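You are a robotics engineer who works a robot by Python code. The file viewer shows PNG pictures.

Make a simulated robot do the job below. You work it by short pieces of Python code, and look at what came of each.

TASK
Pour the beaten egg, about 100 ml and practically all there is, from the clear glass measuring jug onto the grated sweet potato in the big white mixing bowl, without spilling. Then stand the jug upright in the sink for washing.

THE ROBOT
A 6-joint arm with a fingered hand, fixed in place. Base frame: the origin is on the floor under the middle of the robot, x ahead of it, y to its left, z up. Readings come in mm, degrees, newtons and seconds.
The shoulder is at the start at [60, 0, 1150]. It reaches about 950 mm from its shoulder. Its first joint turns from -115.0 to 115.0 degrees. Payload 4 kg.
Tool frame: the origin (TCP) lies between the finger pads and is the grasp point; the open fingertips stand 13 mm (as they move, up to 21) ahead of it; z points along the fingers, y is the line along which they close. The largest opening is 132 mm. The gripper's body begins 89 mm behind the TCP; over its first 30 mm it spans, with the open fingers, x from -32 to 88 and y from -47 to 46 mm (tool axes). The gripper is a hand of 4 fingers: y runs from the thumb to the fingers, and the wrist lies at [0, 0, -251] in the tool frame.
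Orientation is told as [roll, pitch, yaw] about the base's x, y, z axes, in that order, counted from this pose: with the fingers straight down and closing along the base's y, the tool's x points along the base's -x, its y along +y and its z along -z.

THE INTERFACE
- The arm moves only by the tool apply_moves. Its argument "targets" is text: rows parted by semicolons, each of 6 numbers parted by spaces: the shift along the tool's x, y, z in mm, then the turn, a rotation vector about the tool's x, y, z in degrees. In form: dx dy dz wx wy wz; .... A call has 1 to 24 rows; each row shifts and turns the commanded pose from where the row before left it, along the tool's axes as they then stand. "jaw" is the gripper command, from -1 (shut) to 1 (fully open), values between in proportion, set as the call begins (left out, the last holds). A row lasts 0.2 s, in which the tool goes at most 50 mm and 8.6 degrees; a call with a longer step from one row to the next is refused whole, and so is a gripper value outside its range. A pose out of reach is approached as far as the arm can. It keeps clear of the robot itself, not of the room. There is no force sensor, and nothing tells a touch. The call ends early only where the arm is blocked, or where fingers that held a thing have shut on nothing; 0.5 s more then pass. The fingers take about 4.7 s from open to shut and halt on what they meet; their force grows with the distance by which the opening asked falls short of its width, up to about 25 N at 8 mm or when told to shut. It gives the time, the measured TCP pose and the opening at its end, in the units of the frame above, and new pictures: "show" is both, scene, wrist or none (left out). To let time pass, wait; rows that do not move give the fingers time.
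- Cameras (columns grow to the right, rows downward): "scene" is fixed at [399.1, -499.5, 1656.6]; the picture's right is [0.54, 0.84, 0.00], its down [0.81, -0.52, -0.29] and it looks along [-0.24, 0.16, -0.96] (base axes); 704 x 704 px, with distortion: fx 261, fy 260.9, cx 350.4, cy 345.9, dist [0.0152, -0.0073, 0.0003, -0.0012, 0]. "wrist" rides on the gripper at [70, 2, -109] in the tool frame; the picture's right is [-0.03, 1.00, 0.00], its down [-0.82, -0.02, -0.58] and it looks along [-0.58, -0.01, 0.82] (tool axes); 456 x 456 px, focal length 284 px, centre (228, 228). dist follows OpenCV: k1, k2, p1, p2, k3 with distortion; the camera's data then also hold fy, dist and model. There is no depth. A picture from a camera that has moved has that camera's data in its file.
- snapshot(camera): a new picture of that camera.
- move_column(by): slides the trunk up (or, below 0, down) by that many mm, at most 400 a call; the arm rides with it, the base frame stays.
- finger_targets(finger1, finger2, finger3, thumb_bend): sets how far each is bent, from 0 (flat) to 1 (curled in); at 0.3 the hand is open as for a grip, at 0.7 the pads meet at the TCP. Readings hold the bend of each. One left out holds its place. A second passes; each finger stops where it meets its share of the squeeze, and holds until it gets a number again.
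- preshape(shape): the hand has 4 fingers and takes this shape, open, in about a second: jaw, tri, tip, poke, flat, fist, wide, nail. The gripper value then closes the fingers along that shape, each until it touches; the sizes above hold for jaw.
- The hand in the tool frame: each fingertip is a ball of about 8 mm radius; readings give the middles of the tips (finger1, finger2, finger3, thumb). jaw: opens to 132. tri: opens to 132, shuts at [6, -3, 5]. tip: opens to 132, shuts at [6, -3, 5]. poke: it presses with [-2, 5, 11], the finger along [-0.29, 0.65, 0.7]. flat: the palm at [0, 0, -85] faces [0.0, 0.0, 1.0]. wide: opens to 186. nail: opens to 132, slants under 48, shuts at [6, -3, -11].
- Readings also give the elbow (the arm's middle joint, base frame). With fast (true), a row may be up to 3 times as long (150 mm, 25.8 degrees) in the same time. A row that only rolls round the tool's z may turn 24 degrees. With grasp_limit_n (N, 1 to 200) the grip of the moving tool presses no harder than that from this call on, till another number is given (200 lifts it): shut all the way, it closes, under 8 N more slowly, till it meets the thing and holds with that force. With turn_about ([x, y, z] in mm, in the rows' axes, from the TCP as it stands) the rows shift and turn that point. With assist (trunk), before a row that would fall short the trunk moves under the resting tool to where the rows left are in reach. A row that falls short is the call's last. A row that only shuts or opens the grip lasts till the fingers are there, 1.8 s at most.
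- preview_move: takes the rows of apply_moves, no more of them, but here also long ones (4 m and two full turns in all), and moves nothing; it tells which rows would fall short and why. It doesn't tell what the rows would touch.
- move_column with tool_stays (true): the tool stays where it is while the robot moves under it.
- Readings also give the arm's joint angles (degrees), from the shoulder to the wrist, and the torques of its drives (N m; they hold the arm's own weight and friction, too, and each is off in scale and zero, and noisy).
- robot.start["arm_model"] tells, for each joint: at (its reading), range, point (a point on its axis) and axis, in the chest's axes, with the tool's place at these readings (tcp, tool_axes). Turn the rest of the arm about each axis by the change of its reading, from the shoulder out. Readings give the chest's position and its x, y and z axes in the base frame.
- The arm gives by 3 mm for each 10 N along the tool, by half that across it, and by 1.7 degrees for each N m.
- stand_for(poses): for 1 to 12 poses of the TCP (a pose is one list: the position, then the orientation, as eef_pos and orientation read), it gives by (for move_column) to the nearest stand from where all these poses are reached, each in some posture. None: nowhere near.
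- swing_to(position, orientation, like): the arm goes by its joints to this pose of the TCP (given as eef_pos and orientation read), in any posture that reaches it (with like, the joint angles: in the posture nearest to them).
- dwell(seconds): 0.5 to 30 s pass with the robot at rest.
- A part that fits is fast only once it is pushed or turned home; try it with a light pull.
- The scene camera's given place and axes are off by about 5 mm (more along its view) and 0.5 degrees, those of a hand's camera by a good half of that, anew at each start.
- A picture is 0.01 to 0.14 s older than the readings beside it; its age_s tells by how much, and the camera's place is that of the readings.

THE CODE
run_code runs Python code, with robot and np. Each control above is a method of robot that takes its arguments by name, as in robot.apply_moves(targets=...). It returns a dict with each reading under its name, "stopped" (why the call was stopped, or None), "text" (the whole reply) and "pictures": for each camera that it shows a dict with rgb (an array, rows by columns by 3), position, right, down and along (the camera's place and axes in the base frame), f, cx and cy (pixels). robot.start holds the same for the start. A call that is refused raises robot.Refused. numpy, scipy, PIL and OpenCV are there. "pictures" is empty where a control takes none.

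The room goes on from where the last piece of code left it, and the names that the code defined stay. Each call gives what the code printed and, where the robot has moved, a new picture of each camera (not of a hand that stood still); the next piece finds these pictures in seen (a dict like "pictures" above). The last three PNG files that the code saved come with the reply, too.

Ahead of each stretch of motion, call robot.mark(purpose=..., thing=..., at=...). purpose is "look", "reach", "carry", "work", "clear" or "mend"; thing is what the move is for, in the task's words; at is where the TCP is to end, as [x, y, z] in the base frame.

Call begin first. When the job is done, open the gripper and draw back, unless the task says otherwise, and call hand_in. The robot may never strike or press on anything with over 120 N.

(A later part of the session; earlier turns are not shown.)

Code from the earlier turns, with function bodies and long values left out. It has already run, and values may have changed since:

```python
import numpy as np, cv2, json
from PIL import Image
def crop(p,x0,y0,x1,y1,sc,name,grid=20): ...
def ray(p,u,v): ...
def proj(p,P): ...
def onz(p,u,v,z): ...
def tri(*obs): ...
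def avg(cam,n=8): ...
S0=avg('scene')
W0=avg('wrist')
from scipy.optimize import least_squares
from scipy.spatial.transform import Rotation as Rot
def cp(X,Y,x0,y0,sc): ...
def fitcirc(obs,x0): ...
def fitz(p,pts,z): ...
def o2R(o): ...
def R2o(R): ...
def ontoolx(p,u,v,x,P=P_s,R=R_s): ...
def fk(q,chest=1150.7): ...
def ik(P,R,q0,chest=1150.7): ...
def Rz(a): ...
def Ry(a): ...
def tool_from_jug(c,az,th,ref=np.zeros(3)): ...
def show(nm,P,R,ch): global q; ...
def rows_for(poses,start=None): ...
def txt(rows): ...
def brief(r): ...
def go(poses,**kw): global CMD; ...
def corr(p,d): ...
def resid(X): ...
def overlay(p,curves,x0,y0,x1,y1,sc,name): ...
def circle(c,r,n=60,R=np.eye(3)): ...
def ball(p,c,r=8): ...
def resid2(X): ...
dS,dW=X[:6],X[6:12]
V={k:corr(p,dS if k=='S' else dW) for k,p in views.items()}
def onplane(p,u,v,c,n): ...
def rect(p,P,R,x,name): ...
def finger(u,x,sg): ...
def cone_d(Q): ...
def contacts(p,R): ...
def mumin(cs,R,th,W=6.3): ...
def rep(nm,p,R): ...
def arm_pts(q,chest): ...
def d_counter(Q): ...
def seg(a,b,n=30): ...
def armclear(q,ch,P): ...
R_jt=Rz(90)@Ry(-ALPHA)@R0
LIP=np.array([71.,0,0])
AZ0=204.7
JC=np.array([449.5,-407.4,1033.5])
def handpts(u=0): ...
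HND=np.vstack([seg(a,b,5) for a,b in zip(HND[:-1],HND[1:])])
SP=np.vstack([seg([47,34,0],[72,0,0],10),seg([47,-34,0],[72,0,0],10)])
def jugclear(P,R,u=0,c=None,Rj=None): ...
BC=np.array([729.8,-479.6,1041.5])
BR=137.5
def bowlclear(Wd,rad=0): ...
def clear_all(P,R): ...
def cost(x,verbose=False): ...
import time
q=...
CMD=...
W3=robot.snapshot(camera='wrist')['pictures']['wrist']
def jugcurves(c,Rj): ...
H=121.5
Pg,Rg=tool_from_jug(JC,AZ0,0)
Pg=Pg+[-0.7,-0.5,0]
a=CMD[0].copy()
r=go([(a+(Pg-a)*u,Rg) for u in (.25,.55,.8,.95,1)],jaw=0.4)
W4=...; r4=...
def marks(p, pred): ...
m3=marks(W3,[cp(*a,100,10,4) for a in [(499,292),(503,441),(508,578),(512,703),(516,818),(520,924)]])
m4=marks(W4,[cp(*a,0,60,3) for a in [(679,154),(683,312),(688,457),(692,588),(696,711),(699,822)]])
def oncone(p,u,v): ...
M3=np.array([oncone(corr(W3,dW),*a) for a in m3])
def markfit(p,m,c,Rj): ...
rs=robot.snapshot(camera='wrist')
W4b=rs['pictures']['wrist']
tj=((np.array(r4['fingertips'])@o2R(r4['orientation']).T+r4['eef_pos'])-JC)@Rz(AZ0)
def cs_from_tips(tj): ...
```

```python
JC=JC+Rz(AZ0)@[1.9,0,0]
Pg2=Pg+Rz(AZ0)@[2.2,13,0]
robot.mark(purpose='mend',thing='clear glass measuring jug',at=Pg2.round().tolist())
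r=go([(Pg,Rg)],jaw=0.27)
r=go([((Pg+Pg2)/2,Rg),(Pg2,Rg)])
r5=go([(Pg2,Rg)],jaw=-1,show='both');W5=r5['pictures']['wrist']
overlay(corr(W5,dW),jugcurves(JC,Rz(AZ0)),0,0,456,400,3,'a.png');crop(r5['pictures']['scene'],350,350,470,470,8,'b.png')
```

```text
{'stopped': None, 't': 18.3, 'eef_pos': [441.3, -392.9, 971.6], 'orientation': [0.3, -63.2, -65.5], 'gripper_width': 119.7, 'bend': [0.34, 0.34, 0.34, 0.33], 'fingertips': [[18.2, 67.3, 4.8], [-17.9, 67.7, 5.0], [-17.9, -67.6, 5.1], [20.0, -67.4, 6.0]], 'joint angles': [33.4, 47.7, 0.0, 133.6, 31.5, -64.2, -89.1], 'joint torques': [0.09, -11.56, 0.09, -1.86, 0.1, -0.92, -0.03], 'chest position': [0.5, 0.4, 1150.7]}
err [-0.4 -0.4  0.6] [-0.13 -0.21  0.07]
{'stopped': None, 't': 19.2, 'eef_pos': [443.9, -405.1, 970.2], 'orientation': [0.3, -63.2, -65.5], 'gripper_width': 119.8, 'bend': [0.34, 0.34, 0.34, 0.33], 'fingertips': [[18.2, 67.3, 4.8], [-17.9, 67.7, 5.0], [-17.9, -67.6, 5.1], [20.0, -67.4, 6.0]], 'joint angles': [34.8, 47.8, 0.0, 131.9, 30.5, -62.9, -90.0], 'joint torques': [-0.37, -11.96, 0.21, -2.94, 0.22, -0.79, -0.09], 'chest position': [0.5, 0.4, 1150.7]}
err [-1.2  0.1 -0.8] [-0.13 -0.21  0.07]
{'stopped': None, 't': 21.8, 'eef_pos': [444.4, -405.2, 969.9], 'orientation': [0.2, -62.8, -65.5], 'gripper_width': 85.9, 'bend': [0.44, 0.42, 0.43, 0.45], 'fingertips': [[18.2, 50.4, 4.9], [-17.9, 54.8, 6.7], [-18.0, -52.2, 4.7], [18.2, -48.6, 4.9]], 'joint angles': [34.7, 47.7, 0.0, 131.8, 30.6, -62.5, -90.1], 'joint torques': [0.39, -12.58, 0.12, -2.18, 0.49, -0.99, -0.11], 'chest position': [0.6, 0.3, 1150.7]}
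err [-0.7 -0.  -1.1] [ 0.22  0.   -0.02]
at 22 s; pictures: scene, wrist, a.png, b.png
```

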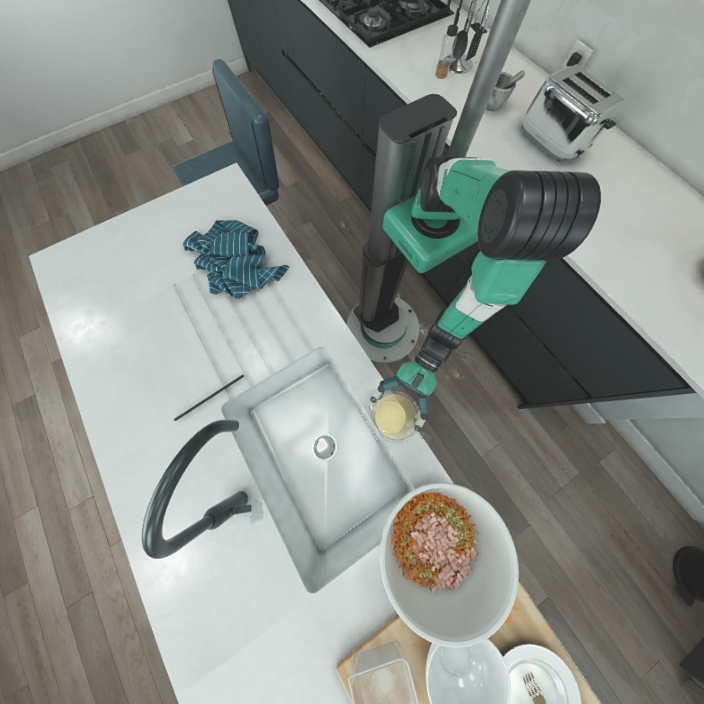

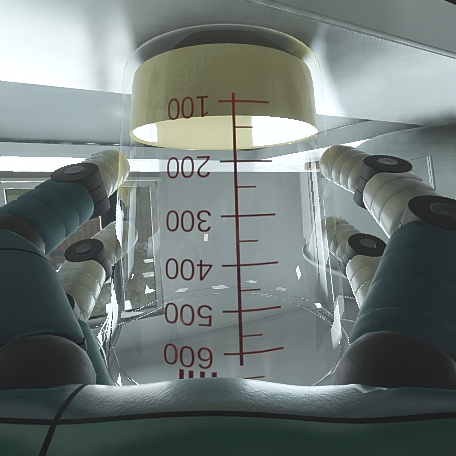

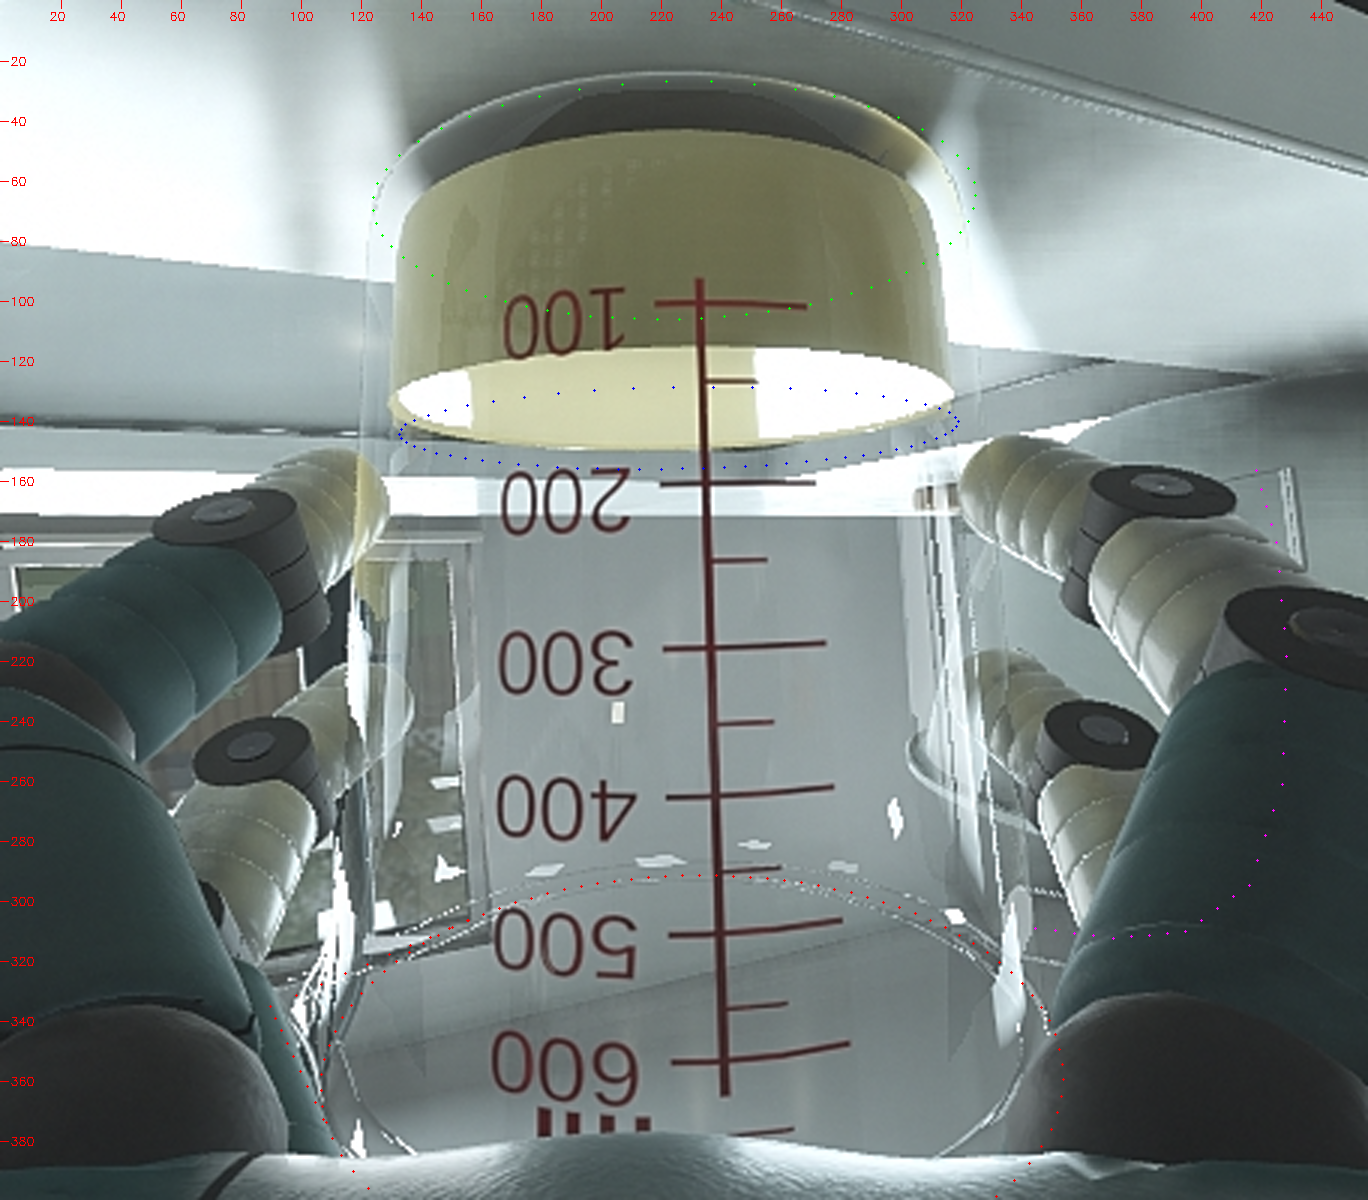

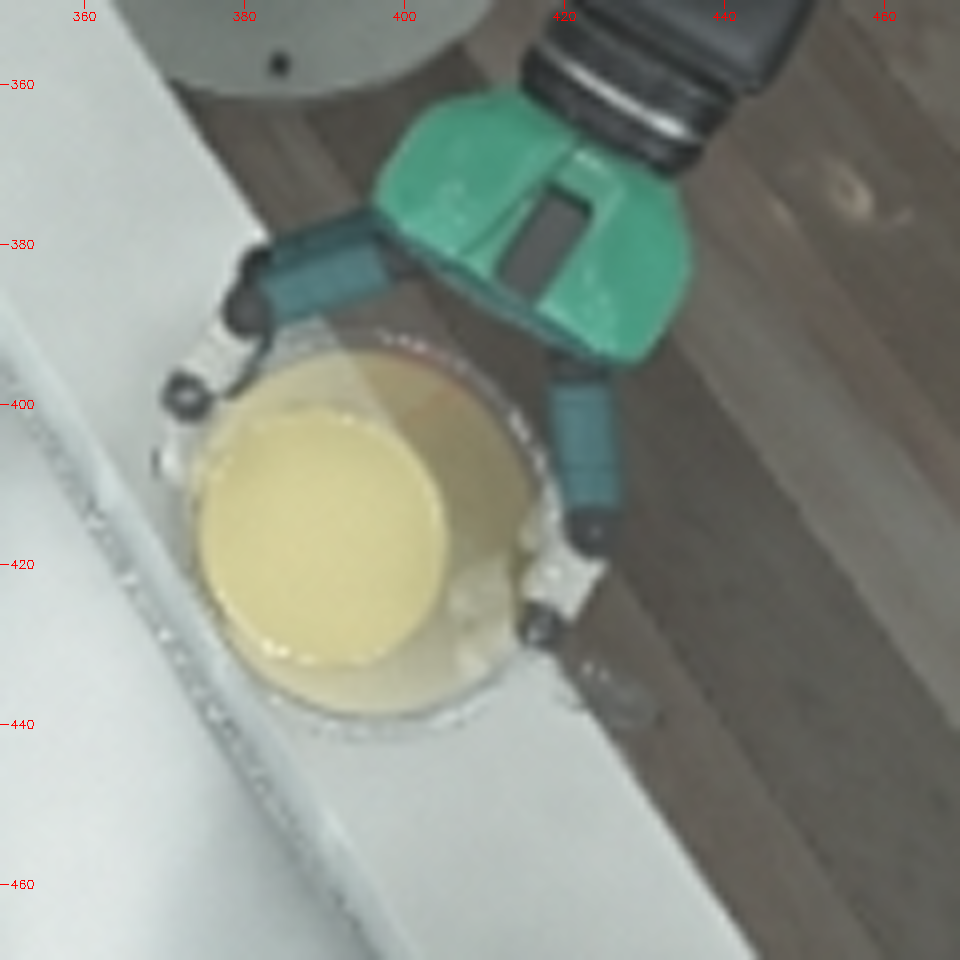

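```python
P5=np.array(r5['eef_pos']);R5=o2R(r5['orientation'])
p_jt=(P5-JC)@Rz(AZ0);print(p_jt)
m5=marks(W5,[cp(*a,0,0,3) for a in [(700,302),(706,482),(711,647),(716,796),(720,933),(724,1059)]]);print(m5.round(1))
crop(S0,375,475,525,655,6,'a.png',10);crop(W0,120,275,250,380,8,'b.png',10)
print(tri((V['S'],*cp(678,763,200,320,3)),(V['1'],*cp(360,703,360,80,6))))
print(tri((V['S'],*cp(770,805,200,320,3)),(V['0'],*cp(565,884,0,40,3))))
food=[cp(*a,200,320,3) for a in [(700,517),(780,550),(828,630),(830,710),(765,808),(690,803),(615,765),(577,660),(605,570)]]
for z in (970,985,1000): print(z,fitz(V['S'],food,z))
```

```text
[  1.81408414  -4.12984007 -63.1       ]
[[232.8 100.6]
 [234.8 160.3]
 [236.4 215.3]
 [238.1 264.6]
 [239.5 310.3]
 [240.8 352.5]]
(array([ 749.3, -548.1,  949.5]), [23.0, 23.0])
(array([ 832.8, -493.5,  945.6]), [2.3, 2.3])
970 (array([ 721. , -479.5,   95.7]), np.float64(4.6))
985 (array([ 714.1, -480.1,   93.7]), np.float64(4.5))
1000 (array([ 707.3, -480.7,   91.6]), np.float64(4.4))
at 22 s; pictures: a.png, b.png
```

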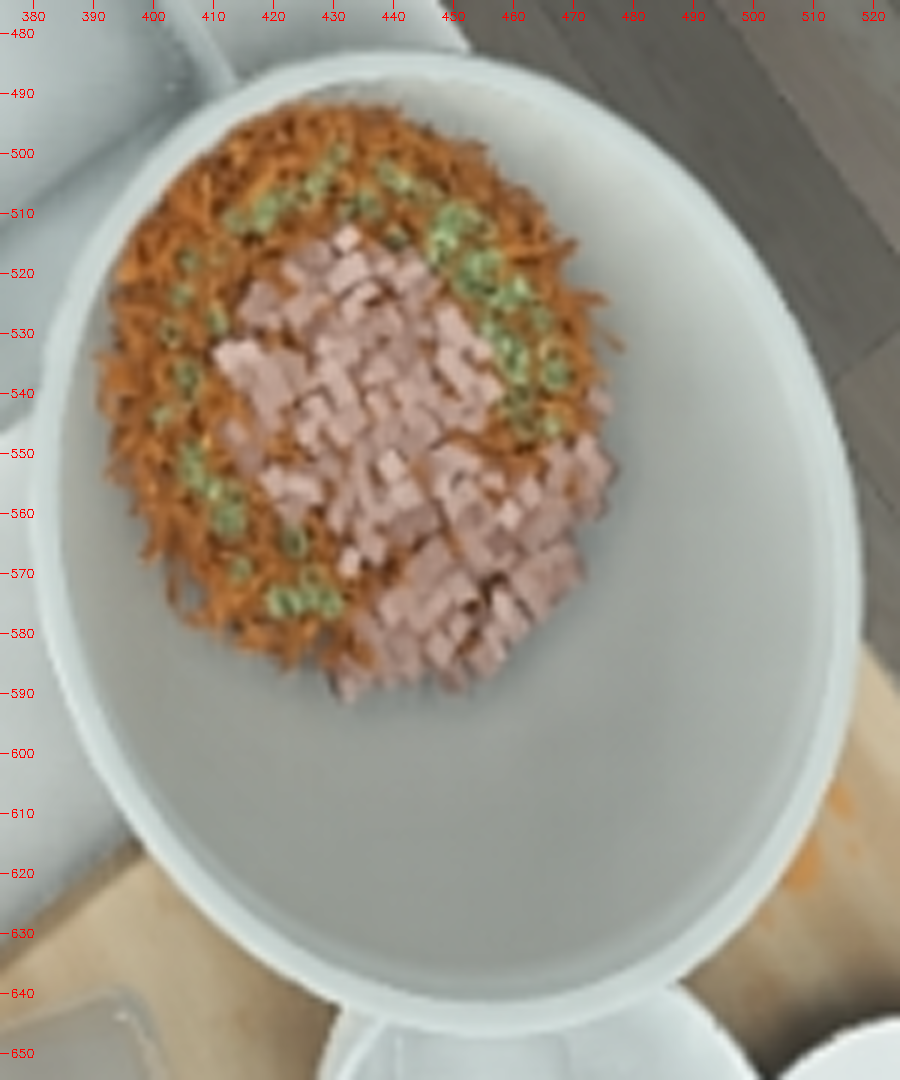

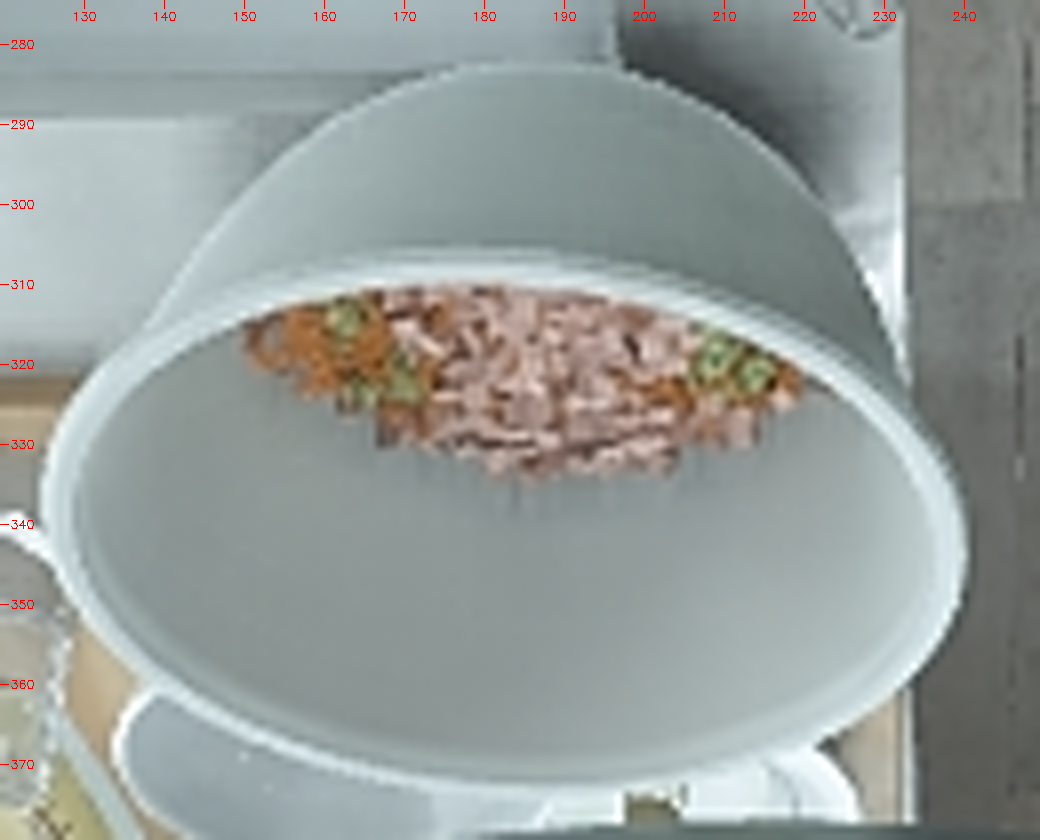

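```python
def fingers_real(ty):
    out=[]
    for x in(18,-18):
        for sg in(1,-1):
            J=np.array([[x,sg*33,-93,11],[x,sg*(58 if ty<75 else 66),-52,11],[x,sg*(60+(ty-50)*.42),-19,9],[x,sg*ty,5,8]])
            out+= [seg(a,b,6) for a,b in zip(J[:-1],J[1:])]
    return np.vstack(out)
BODY=np.array([[x,y,z,0] for x in(-32,0,32) for y in(-47,0,47) for z in np.arange(-85,-141,-11)]+[[x,y,z,0] for x in(60,88) for y in(-22,0,22) for z in(-89,-105,-125)]+[[0,0,z,40] for z in range(-140,-230,-10)]+[[0,0,-251,62]],float)
HG=np.vstack([fingers_real(52),BODY])
JUG=np.vstack([np.c_[circle([0,0,-d],58-d*.127,36),np.zeros(36)] for d in np.linspace(0,H,7)]+[np.c_[HND,np.full(len(HND),6)],np.c_[SP,np.zeros(len(SP))]])
def jug_from_tool(P,R):
    Rj=R@R_jt.T;return P-Rj@p_jt,Rj
def status(P,R,ch=1150.7,nm=''):
    global q
    c,Rj=jug_from_tool(P,R);q,e=ik(P,R,q,ch);Jw=JUG[:,:3]@Rj.T+c;Hw=HG[:,:3]@R.T+P
    print(nm,P.round(),q.round(),'e',round(e),'lip',(c+Rj@LIP).round(),'bowl j/h',round(bowlclear(Jw,JUG[:,3])),round(bowlclear(Hw,HG[:,3])),'low',round(Jw[:,2].min()),'cnt',round((d_counter(Jw)-JUG[:,3]).min()),round((d_counter(Hw)-HG[:,3]).min()))
AZP=216;sd=np.array([np.cos(np.radians(AZP)),np.sin(np.radians(AZP))])
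def pourpose(th):
    z=np.interp(th,[0,20,35,45,55,65,75,90,105,120],[1190,1168,1137,1113,1090,1072,1062,1056,1058,1070])
    off=np.interp(th,[0,35,55,70,120],[60,40,28,22,22])
    return tool_from_jug(np.r_[BC[:2]+off*sd,z],AZP,th,LIP)
q=np.array(r5['joint angles'])
for th in (0,20,35,45,55,65,75,85,95,105,115,120): status(*pourpose(th),nm=th)
# when does it begin to run?
gx,gy,gz=np.meshgrid(np.arange(-55,55,1.),np.arange(-55,55,1.),np.arange(-114.5,0,1.),indexing='ij');ins=np.hypot(gx,gy)<52.5+gz*.124
G=np.c_[gx[ins],gy[ins],gz[ins]]
for th in range(50,92,4): print(th,round(((G-[67,0,0])@Ry(th).T)[:,2].__lt__(0).sum()/1000),end='; ')
```

```text
0 [ 735. -471. 1127.] [  28.   53.    0.   66.   91.  -23. -169.] e 0 lip [ 681. -515. 1190.] bowl j/h 62 45 low 1068 cnt 154 174
20 [ 758. -454. 1132.] [  29.   53.    0.   67.   74.  -14. -135.] e 0 lip [ 691. -508. 1168.] bowl j/h 59 45 low 1064 cnt 149 174
35 [ 770. -445. 1125.] [ 30.  53.   0.  70.  33. -14. -81.] e 0 lip [ 697. -503. 1137.] bowl j/h 49 37 low 1054 cnt 139 157
45 [ 776. -441. 1117.] [ 31.  55.   0.  72.  11. -18. -51.] e 0 lip [ 702. -500. 1113.] bowl j/h 39 31 low 1047 cnt 132 145
55 [ 779. -439. 1110.] [ 31.  56.   0.  73.  -0. -24. -32.] e 0 lip [ 707. -496. 1090.] bowl j/h 31 29 low 1044 cnt 129 132
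65 [ 778. -440. 1108.] [ 32.  57.   0.  75.  -6. -31. -18.] e 0 lip [ 710. -494. 1072.] bowl j/h 28 32 low 1046 cnt 131 126
75 [ 773. -443. 1112.] [ 34.  58.   0.  76.  -9. -38.  -7.] e 0 lip [ 712. -493. 1062.] bowl j/h 33 30 low 1058 cnt 143 128
85 [ 765. -449. 1121.] [ 35.  58.   0.  78. -11. -45.   3.] e 0 lip [ 712. -493. 1058.] bowl j/h 45 33 low 1057 cnt 142 136
95 [ 756. -456. 1131.] [ 36.  59.   0.  79. -11. -51.  12.] e 0 lip [ 712. -493. 1057.] bowl j/h 63 33 low 1056 cnt 141 144
105 [ 744. -464. 1141.] [ 37.  60.   0.  80. -11. -57.  20.] e 0 lip [ 712. -493. 1058.] bowl j/h 86 28 low 1057 cnt 142 135
115 [ 732. -473. 1155.] [ 38.  60.   0.  80.  -9. -62.  29.] e 0 lip [ 712. -493. 1066.] bowl j/h 91 30 low 1065 cnt 150 130
120 [ 726. -477. 1161.] [ 38.  60.   0.  80.  -8. -64.  33.] e 0 lip [ 712. -493. 1070.] bowl j/h 91 31 low 1069 cnt 154 128
50 204; 54 150; 58 103; 62 64; 66 33; 70 12; 74 1; 78 0; 82 0; 86 0; 90 0;
at 22 s; pictures: none, as the robot has not moved
```

```python
AZP=228;sd=np.array([np.cos(np.radians(AZP)),np.sin(np.radians(AZP))])
lift=[(Pg2+[0,0,z],Rg) for z in (4,12,25,45,70)]
Pe,Re=pourpose(45);a=lift[-1][0]
carry=[];N=20
for i in range(1,N+1):
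    t=i/N;u=.5-.5*np.cos(np.pi*t);u=.75*u+.25*t
    C1=a+[10,0,110];C2=Pe+[-190,15,30]
    p=(1-u)**3*a+3*u*(1-u)**2*C1+3*u*u*(1-u)*C2+u**3*Pe
    th=45*np.clip((t-.35)/.65,0,1)**1.3;az=AZ0+(AZP-AZ0)*u
    carry.append((p,Rz(az)@Ry(th)@R_jt))
q=np.array(r5['joint angles'])
for P,R in lift+carry: status(P,R)
for th in (55,65,75,85,95,105,115,120): status(*pourpose(th),nm=th)
```

```text
[ 445. -405.  975.] [ 35.  47.   0. 132.  31. -62. -91.] e 0 lip [ 384. -438. 1038.] bowl j/h 80 102 low 917 cnt 2 34
 [ 445. -405.  983.] [ 35.  46.   0. 132.  31. -61. -91.] e 0 lip [ 384. -438. 1046.] bowl j/h 80 102 low 925 cnt 10 42
 [ 445. -405.  996.] [ 35.  44.   0. 132.  32. -60. -92.] e 0 lip [ 384. -438. 1059.] bowl j/h 80 102 low 938 cnt 23 55
 [ 445. -405. 1016.] [ 35.  40.   0. 133.  33. -57. -94.] e 0 lip [ 384. -438. 1079.] bowl j/h 80 102 low 958 cnt 43 75
 [ 445. -405. 1041.] [ 35.  36.   0. 133.  34. -54. -97.] e 0 lip [ 384. -438. 1104.] bowl j/h 81 102 low 983 cnt 68 100
 [ 446. -405. 1047.] [ 35.  35.   0. 133.  34. -53. -97.] e 0 lip [ 385. -438. 1110.] bowl j/h 81 103 low 988 cnt 73 105
 [ 447. -405. 1055.] [ 35.  34.   0. 133.  34. -52. -98.] e 0 lip [ 387. -439. 1118.] bowl j/h 81 103 low 996 cnt 81 113
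 [ 450. -405. 1065.] [ 35.  33.   0. 132.  33. -50. -99.] e 0 lip [ 389. -440. 1128.] bowl j/h 81 104 low 1006 cnt 91 123
 [ 454. -406. 1076.] [  36.   31.    0.  132.   33.  -48. -100.] e 0 lip [ 394. -441. 1139.] bowl j/h 81 105 low 1018 cnt 103 133
 [ 460. -406. 1088.] [  36.   29.    0.  131.   33.  -46. -102.] e 0 lip [ 401. -443. 1151.] bowl j/h 79 106 low 1030 cnt 115 143
 [ 469. -407. 1100.] [  36.   28.    0.  129.   32.  -43. -103.] e 0 lip [ 411. -445. 1163.] bowl j/h 77 102 low 1041 cnt 126 154
 [ 481. -408. 1110.] [  36.   27.    0.  127.   32.  -40. -105.] e 0 lip [ 425. -448. 1174.] bowl j/h 75 97 low 1052 cnt 137 163
 [ 497. -410. 1120.] [  36.   27.    0.  125.   31.  -38. -104.] e 0 lip [ 440. -452. 1181.] bowl j/h 61 91 low 1060 cnt 145 170
 [ 516. -411. 1127.] [  36.   27.    0.  122.   28.  -35. -101.] e 0 lip [ 458. -456. 1185.] bowl j/h 47 85 low 1066 cnt 151 176
 [ 538. -413. 1132.] [ 36.  28.   0. 119.  25. -32. -98.] e 0 lip [ 480. -462. 1186.] bowl j/h 36 80 low 1069 cnt 154 179
 [ 563. -415. 1134.] [ 36.  30.   0. 115.  21. -29. -93.] e 0 lip [ 504. -467. 1185.] bowl j/h 32 77 low 1070 cnt 155 181
 [ 590. -418. 1135.] [ 35.  32.   0. 110.  17. -27. -87.] e 0 lip [ 530. -473. 1181.] bowl j/h 27 68 low 1069 cnt 154 180
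 [ 619. -420. 1135.] [ 35.  35.   0. 105.  12. -25. -80.] e 0 lip [ 558. -479. 1176.] bowl j/h 23 52 low 1067 cnt 152 178
 [ 647. -423. 1133.] [ 35.  37.   0. 100.   6. -23. -72.] e 0 lip [ 586. -485. 1168.] bowl j/h 25 47 low 1064 cnt 149 175
 [ 675. -425. 1130.] [ 35.  41.   0.  95.  -1. -21. -63.] e 0 lip [ 614. -490. 1160.] bowl j/h 33 48 low 1060 cnt 145 169
 [ 700. -427. 1127.] [ 35.  44.   0.  90.  -9. -20. -52.] e 0 lip [ 639. -494. 1150.] bowl j/h 41 52 low 1056 cnt 141 163
 [ 723. -429. 1124.] [ 35.  47.   0.  85. -17. -19. -41.] e 0 lip [ 662. -498. 1141.] bowl j/h 44 45 low 1053 cnt 138 158
 [ 742. -431. 1121.] [ 35.  49.   0.  80. -24. -20. -31.] e 0 lip [ 682. -502. 1131.] bowl j/h 44 37 low 1050 cnt 135 153
 [ 757. -432. 1119.] [ 35.  52.   0.  77. -30. -21. -21.] e 0 lip [ 697. -504. 1122.] bowl j/h 42 33 low 1048 cnt 133 148
 [ 767. -433. 1117.] [ 35.  53.   0.  75. -34. -22. -14.] e 0 lip [ 707. -505. 1113.] bowl j/h 39 31 low 1047 cnt 132 145
55 [ 769. -430. 1110.] [ 36.  55.   0.  75. -35. -29.  -5.] e 0 lip [ 711. -500. 1090.] bowl j/h 31 29 low 1044 cnt 129 132
65 [ 769. -430. 1108.] [ 37.  57.   0.  76. -35. -36.   3.] e 0 lip [ 714. -497. 1072.] bowl j/h 28 32 low 1046 cnt 131 126
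75 [ 765. -435. 1112.] [ 38.  58.   0.  76. -34. -42.  11.] e 0 lip [ 715. -496. 1062.] bowl j/h 33 30 low 1058 cnt 143 128
85 [ 758. -442. 1121.] [ 40.  59.   0.  76. -34. -48.  19.] e 0 lip [ 715. -496. 1058.] bowl j/h 45 33 low 1057 cnt 142 136
95 [ 750. -451. 1131.] [ 41.  60.   0.  76. -33. -54.  26.] e 0 lip [ 715. -496. 1057.] bowl j/h 63 33 low 1056 cnt 141 144
105 [ 741. -461. 1141.] [ 42.  61.   0.  76. -31. -59.  34.] e 0 lip [ 715. -496. 1058.] bowl j/h 86 28 low 1057 cnt 142 135
115 [ 731. -472. 1155.] [ 43.  62.   0.  76. -28. -63.  42.] e 0 lip [ 715. -496. 1066.] bowl j/h 91 30 low 1065 cnt 150 130
120 [ 725. -478. 1161.] [ 43.  62.   0.  76. -27. -65.  45.] e 0 lip [ 715. -496. 1070.] bowl j/h 91 31 low 1069 cnt 154 127
at 22 s; pictures: none, as the robot has not moved
```

```python
robot.mark(purpose='carry',thing='clear glass measuring jug',at=Pe.round().tolist())
r6=go(lift,show='both');W6=r6['pictures']['wrist'];m6=marks(W6,m5);print((m6-m5).round(1))
```

```text
{'stopped': None, 't': 23.3, 'eef_pos': [444.7, -406.0, 1039.1], 'orientation': [0.2, -62.9, -65.3], 'gripper_width': 85.4, 'bend': [0.45, 0.42, 0.43, 0.46], 'fingertips': [[18.2, 50.4, 4.9], [-17.9, 54.0, 5.2], [-18.0, -52.2, 4.7], [18.2, -48.6, 4.9]], 'joint angles': [35.0, 36.4, 0.0, 132.8, 33.7, -53.8, -96.6], 'joint torques': [0.26, -12.51, 0.09, -6.17, -0.28, -2.0, 0.06], 'chest position': [1.0, 0.0, 1150.6]}
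err [-0.4 -0.8 -1.9] [ 0.13 -0.04  0.18]
[[-0.6 -2.4]
 [-0.6 -2.8]
 [-0.5 -3. ]
 [-0.6 -3. ]
 [-0.5 -2.7]
 [-0.5 -1.9]]
at 23 s; pictures: scene, wrist
```

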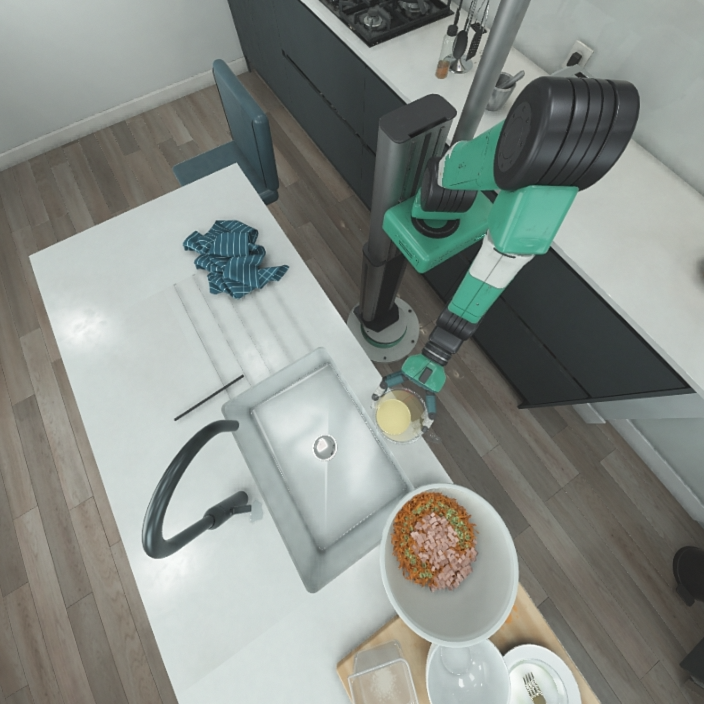

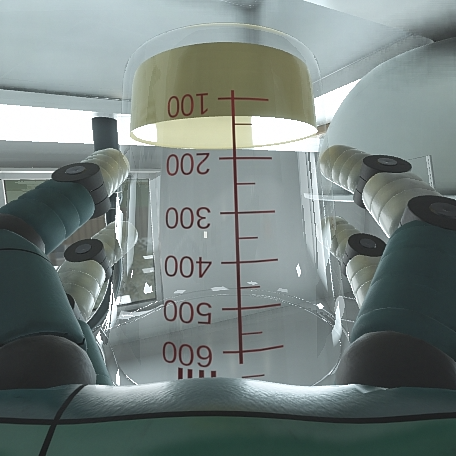

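```python
carry2=[(p+[0,0,9*np.sin(np.pi*(i+1)/N)],R) for i,(p,R) in enumerate(carry)]
r7=go(carry2,show='both');W7=r7['pictures']['wrist'];m7=marks(W7,m6);print((m7-m6).round(1))
def look(r):
    c,Rj=jug_from_tool(np.array(r['eef_pos']),o2R(r['orientation']));lip=c+Rj@LIP;print('lip',lip.round())
    crop(r['pictures']['scene'],370,465,560,665,5,'a.png');crop(r['pictures']['wrist'],0,0,456,456,2,'b.png')
    print('lip px',proj(V['S'],lip).round(),'below lip at food',proj(V['S'],np.r_[lip[:2],972]).round())
look(r7)
```

```text
{'stopped': None, 't': 27.9, 'eef_pos': [765.8, -434.5, 1116.7], 'orientation': [65.1, -39.1, -95.9], 'gripper_width': 84.9, 'bend': [0.45, 0.42, 0.43, 0.46], 'fingertips': [[18.2, 50.4, 4.9], [-17.9, 54.0, 5.2], [-18.0, -52.2, 4.7], [18.2, -48.6, 4.9]], 'joint angles': [35.3, 53.3, 0.0, 74.5, -34.8, -22.0, -13.4], 'joint torques': [0.26, -19.49, 0.09, -11.69, 0.83, -1.89, -0.03], 'chest position': [0.9, 0.2, 1150.7]}
err [-0.8 -1.9 -0.6] [-0.01  0.38  0.02]
[[-1.3 -0.5]
 [-1.1 -0.2]
 [-1.3 -0.8]
 [-1.3 -0.4]
 [-1.2 -0.1]
 [-1.2  0. ]]
lip [ 706. -507. 1113.]
lip px [[443. 576.]] below lip at food [[422. 541.]]
at 28 s; pictures: scene, wrist, a.png, b.png
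```

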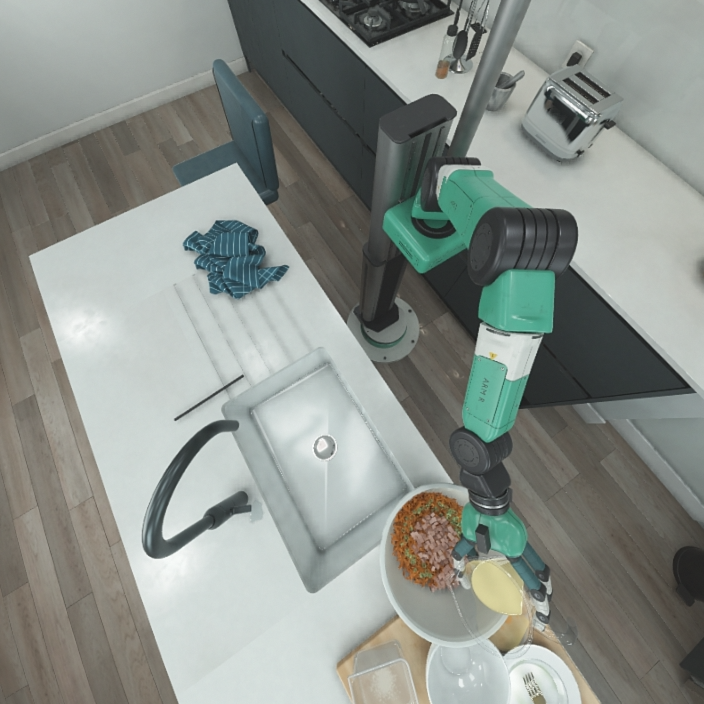

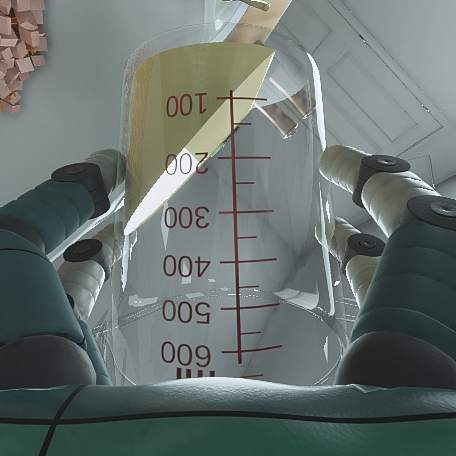

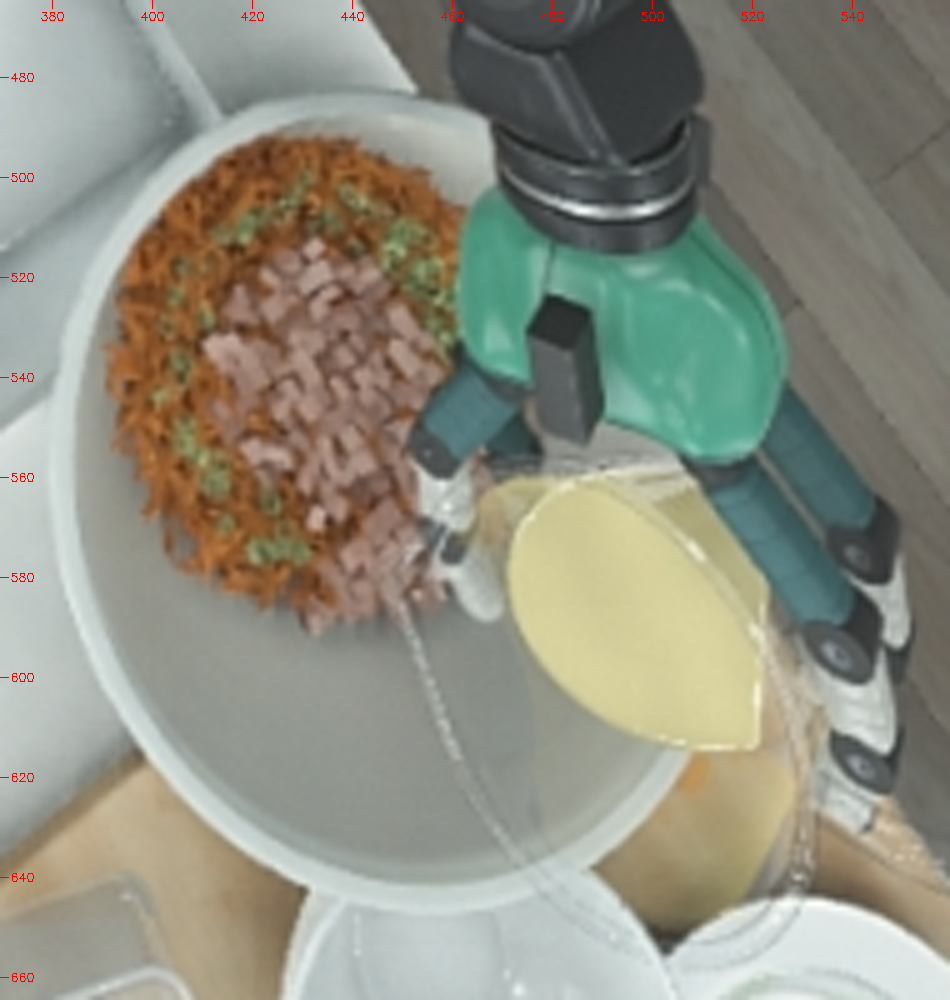

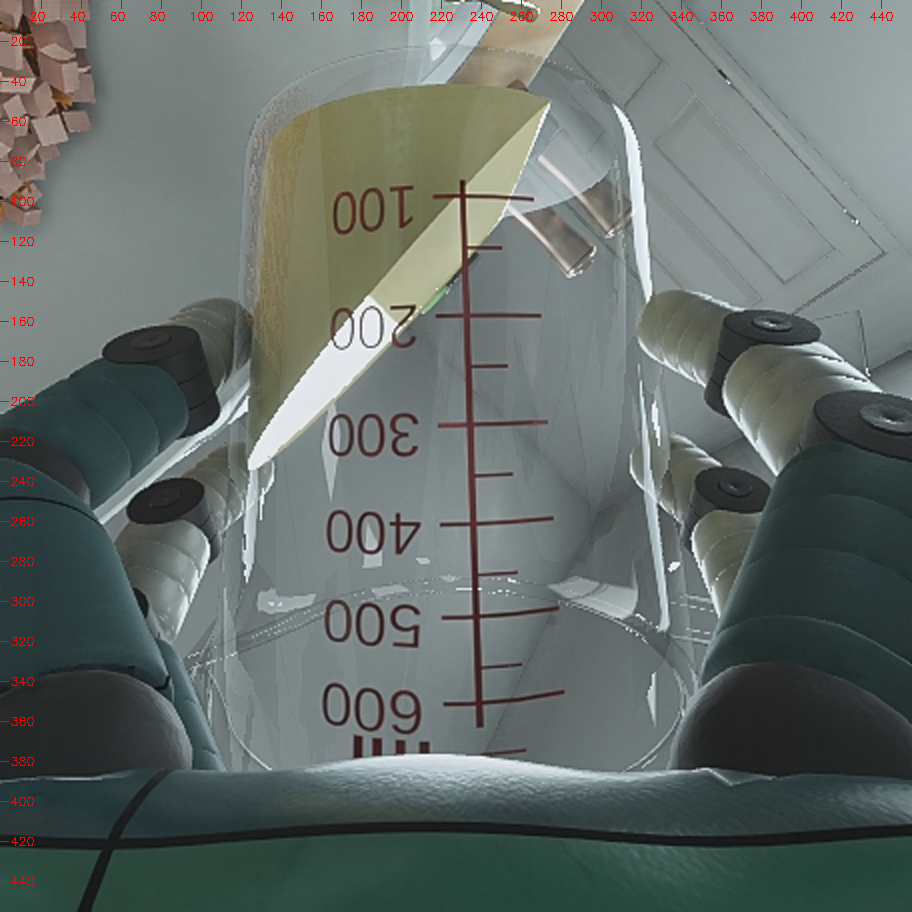

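```python
robot.mark(purpose='work',thing='beaten egg, onto the grated sweet potato in the mixing bowl',at=pourpose(114)[0].round().tolist())
ths=np.r_[47,49.5,52,54.2,56,56+1.3*np.arange(1,20)]
r8=go([pourpose(t) for t in ths],show='both')
if r8['stopped'] is None:
    ths2=[82.5,84.5,87,90,93,96,99,102,105,108,111,113,114]
    r9=go([pourpose(t) for t in ths2],show='both')
    look(r9)
a=crop(r8['pictures']['scene'],370,465,560,665,3,'c.png');b=cv2.resize(r8['pictures']['wrist']['rgb'],(600,600));Image.fromarray(np.hstack([a,b])).save('c.png')
```

```text
{'stopped': None, 't': 33.1, 'eef_pos': [761.7, -438.6, 1116.3], 'orientation': [85.9, -8.3, -104.9], 'gripper_width': 84.5, 'bend': [0.45, 0.42, 0.43, 0.46], 'fingertips': [[18.2, 50.4, 4.9], [-17.9, 54.0, 5.2], [-18.0, -52.2, 4.7], [18.7, -49.6, 5.2]], 'joint angles': [39.0, 58.5, 0.0, 76.6, -33.8, -45.9, 14.8], 'joint torques': [0.36, -18.94, -0.02, -10.91, 1.02, -1.97, -0.05], 'chest position': [0.9, 0.1, 1150.7]}
err [ 0.5  0.  -1.5] [-0.06 -0.14 -0.19]
{'stopped': None, 't': 36.9, 'eef_pos': [731.9, -471.1, 1154.5], 'orientation': [101.3, 21.2, -102.9], 'gripper_width': 84.5, 'bend': [0.45, 0.42, 0.43, 0.46], 'fingertips': [[18.2, 50.4, 4.9], [-17.9, 54.0, 5.2], [-18.0, -52.2, 4.7], [18.7, -49.6, 5.2]], 'joint angles': [42.4, 61.3, 0.0, 76.4, -28.3, -62.5, 40.5], 'joint torques': [0.23, -19.33, -0.19, -10.37, 1.0, -1.79, -0.01], 'chest position': [0.9, 0.2, 1150.6]}
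err [0.1 0.2 0.4] [-0.02  0.13 -0.  ]
lip [ 715. -496. 1066.]
lip px [[442. 563.]] below lip at food [[428. 541.]]
at 37 s; pictures: scene, wrist, a.png, b.png, c.png
```

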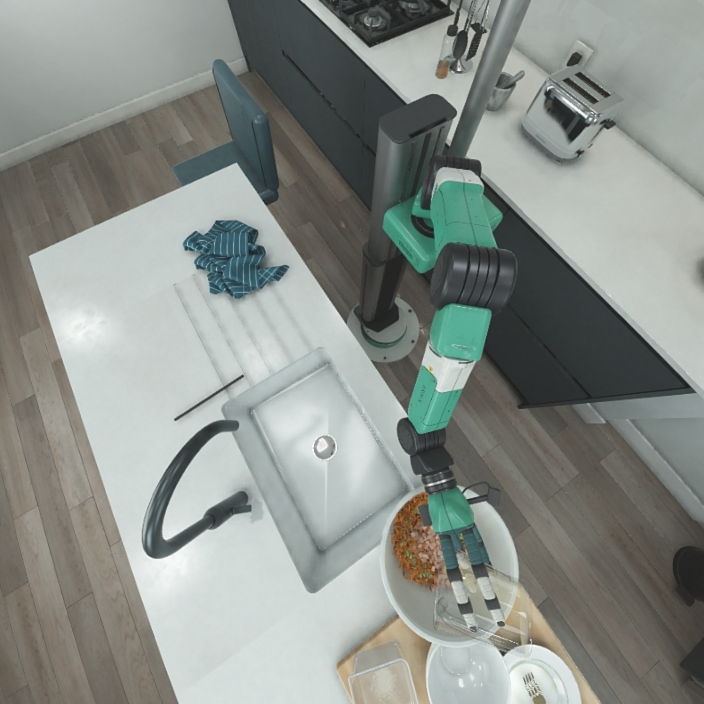

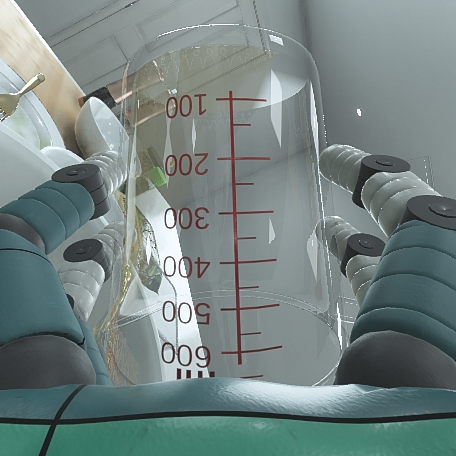

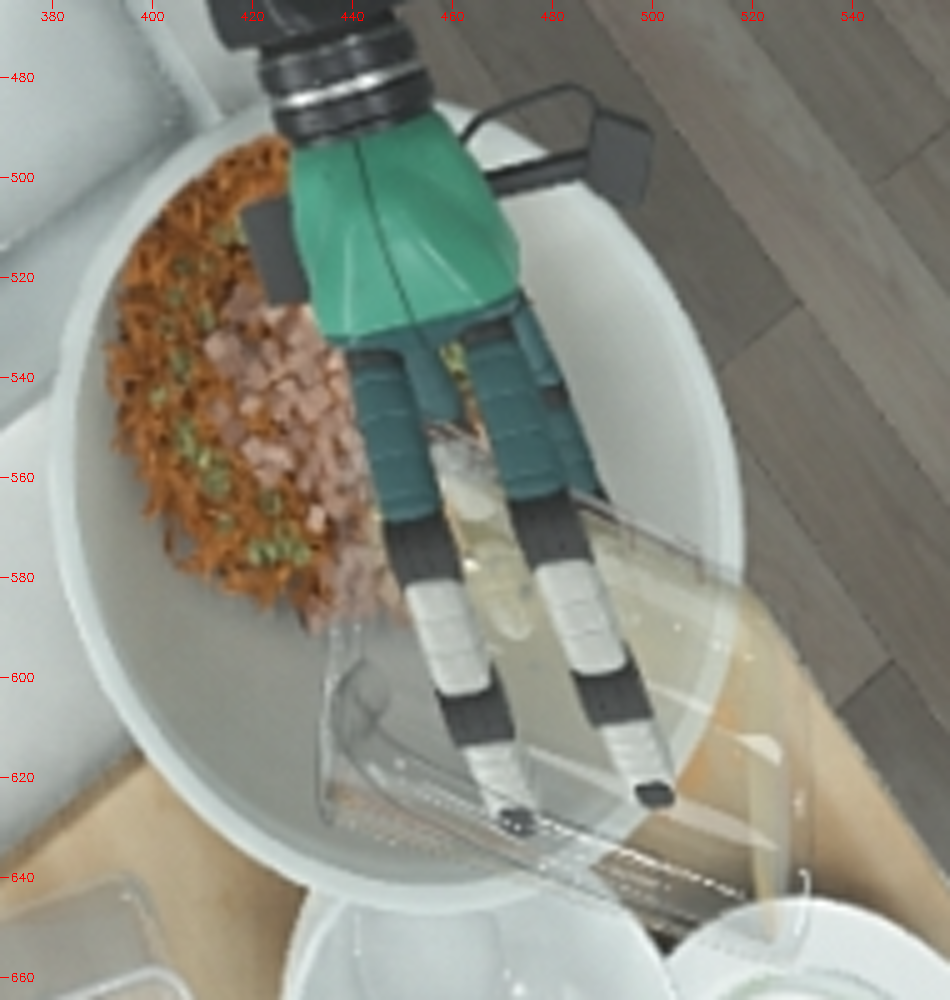

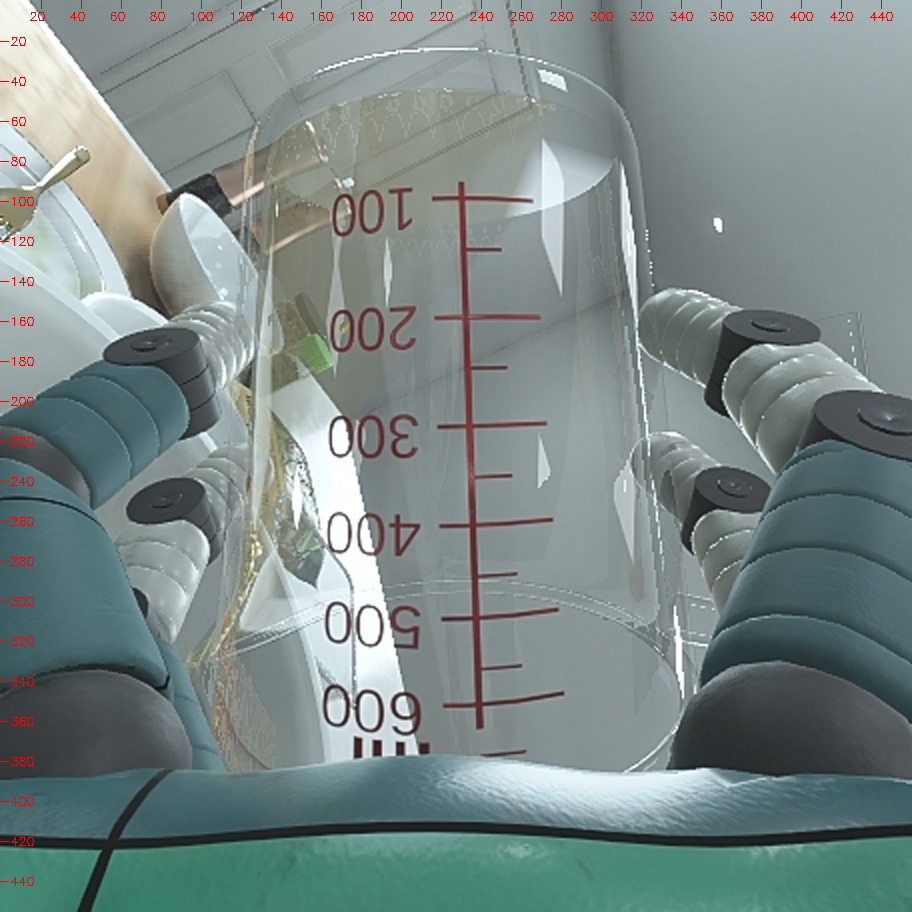

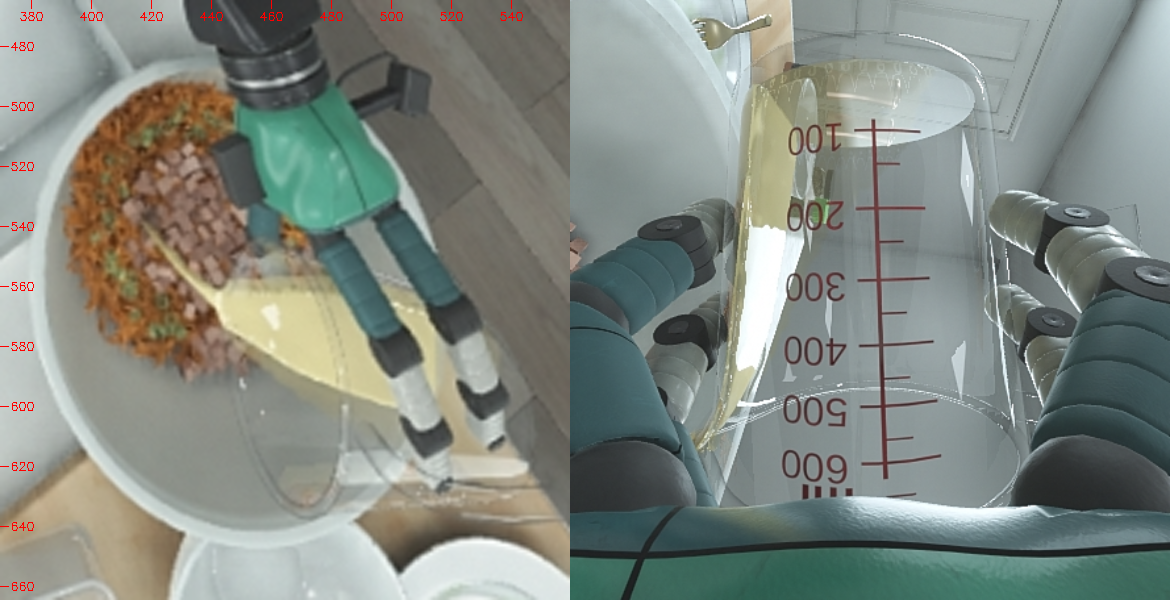

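```python
r=robot.dwell(seconds=5)
Wd_=robot.snapshot(camera='wrist')['pictures']['wrist'];Sd_=robot.snapshot(camera='scene')['pictures']['scene']
a=crop(r9['pictures']['wrist'],70,10,300,390,3,'a.png');b=crop(Wd_,70,10,300,390,3,'a.png');Image.fromarray(np.hstack([a,b])).save('a.png')
a=crop(r9['pictures']['scene'],395,510,495,610,7,'b.png');b=crop(Sd_,395,510,495,610,7,'b.png');Image.fromarray(np.hstack([a,b])).save('b.png')
print((marks(Wd_,m7)-m5).round(1))
```

```text
[[-2.2 -2. ]
 [-2.2 -2.2]
 [-2.1 -2.8]
 [-2.  -2.8]
 [-2.  -2.1]
 [-1.9 -1.2]]
at 45 s; pictures: scene, wrist, a.png, b.png
```

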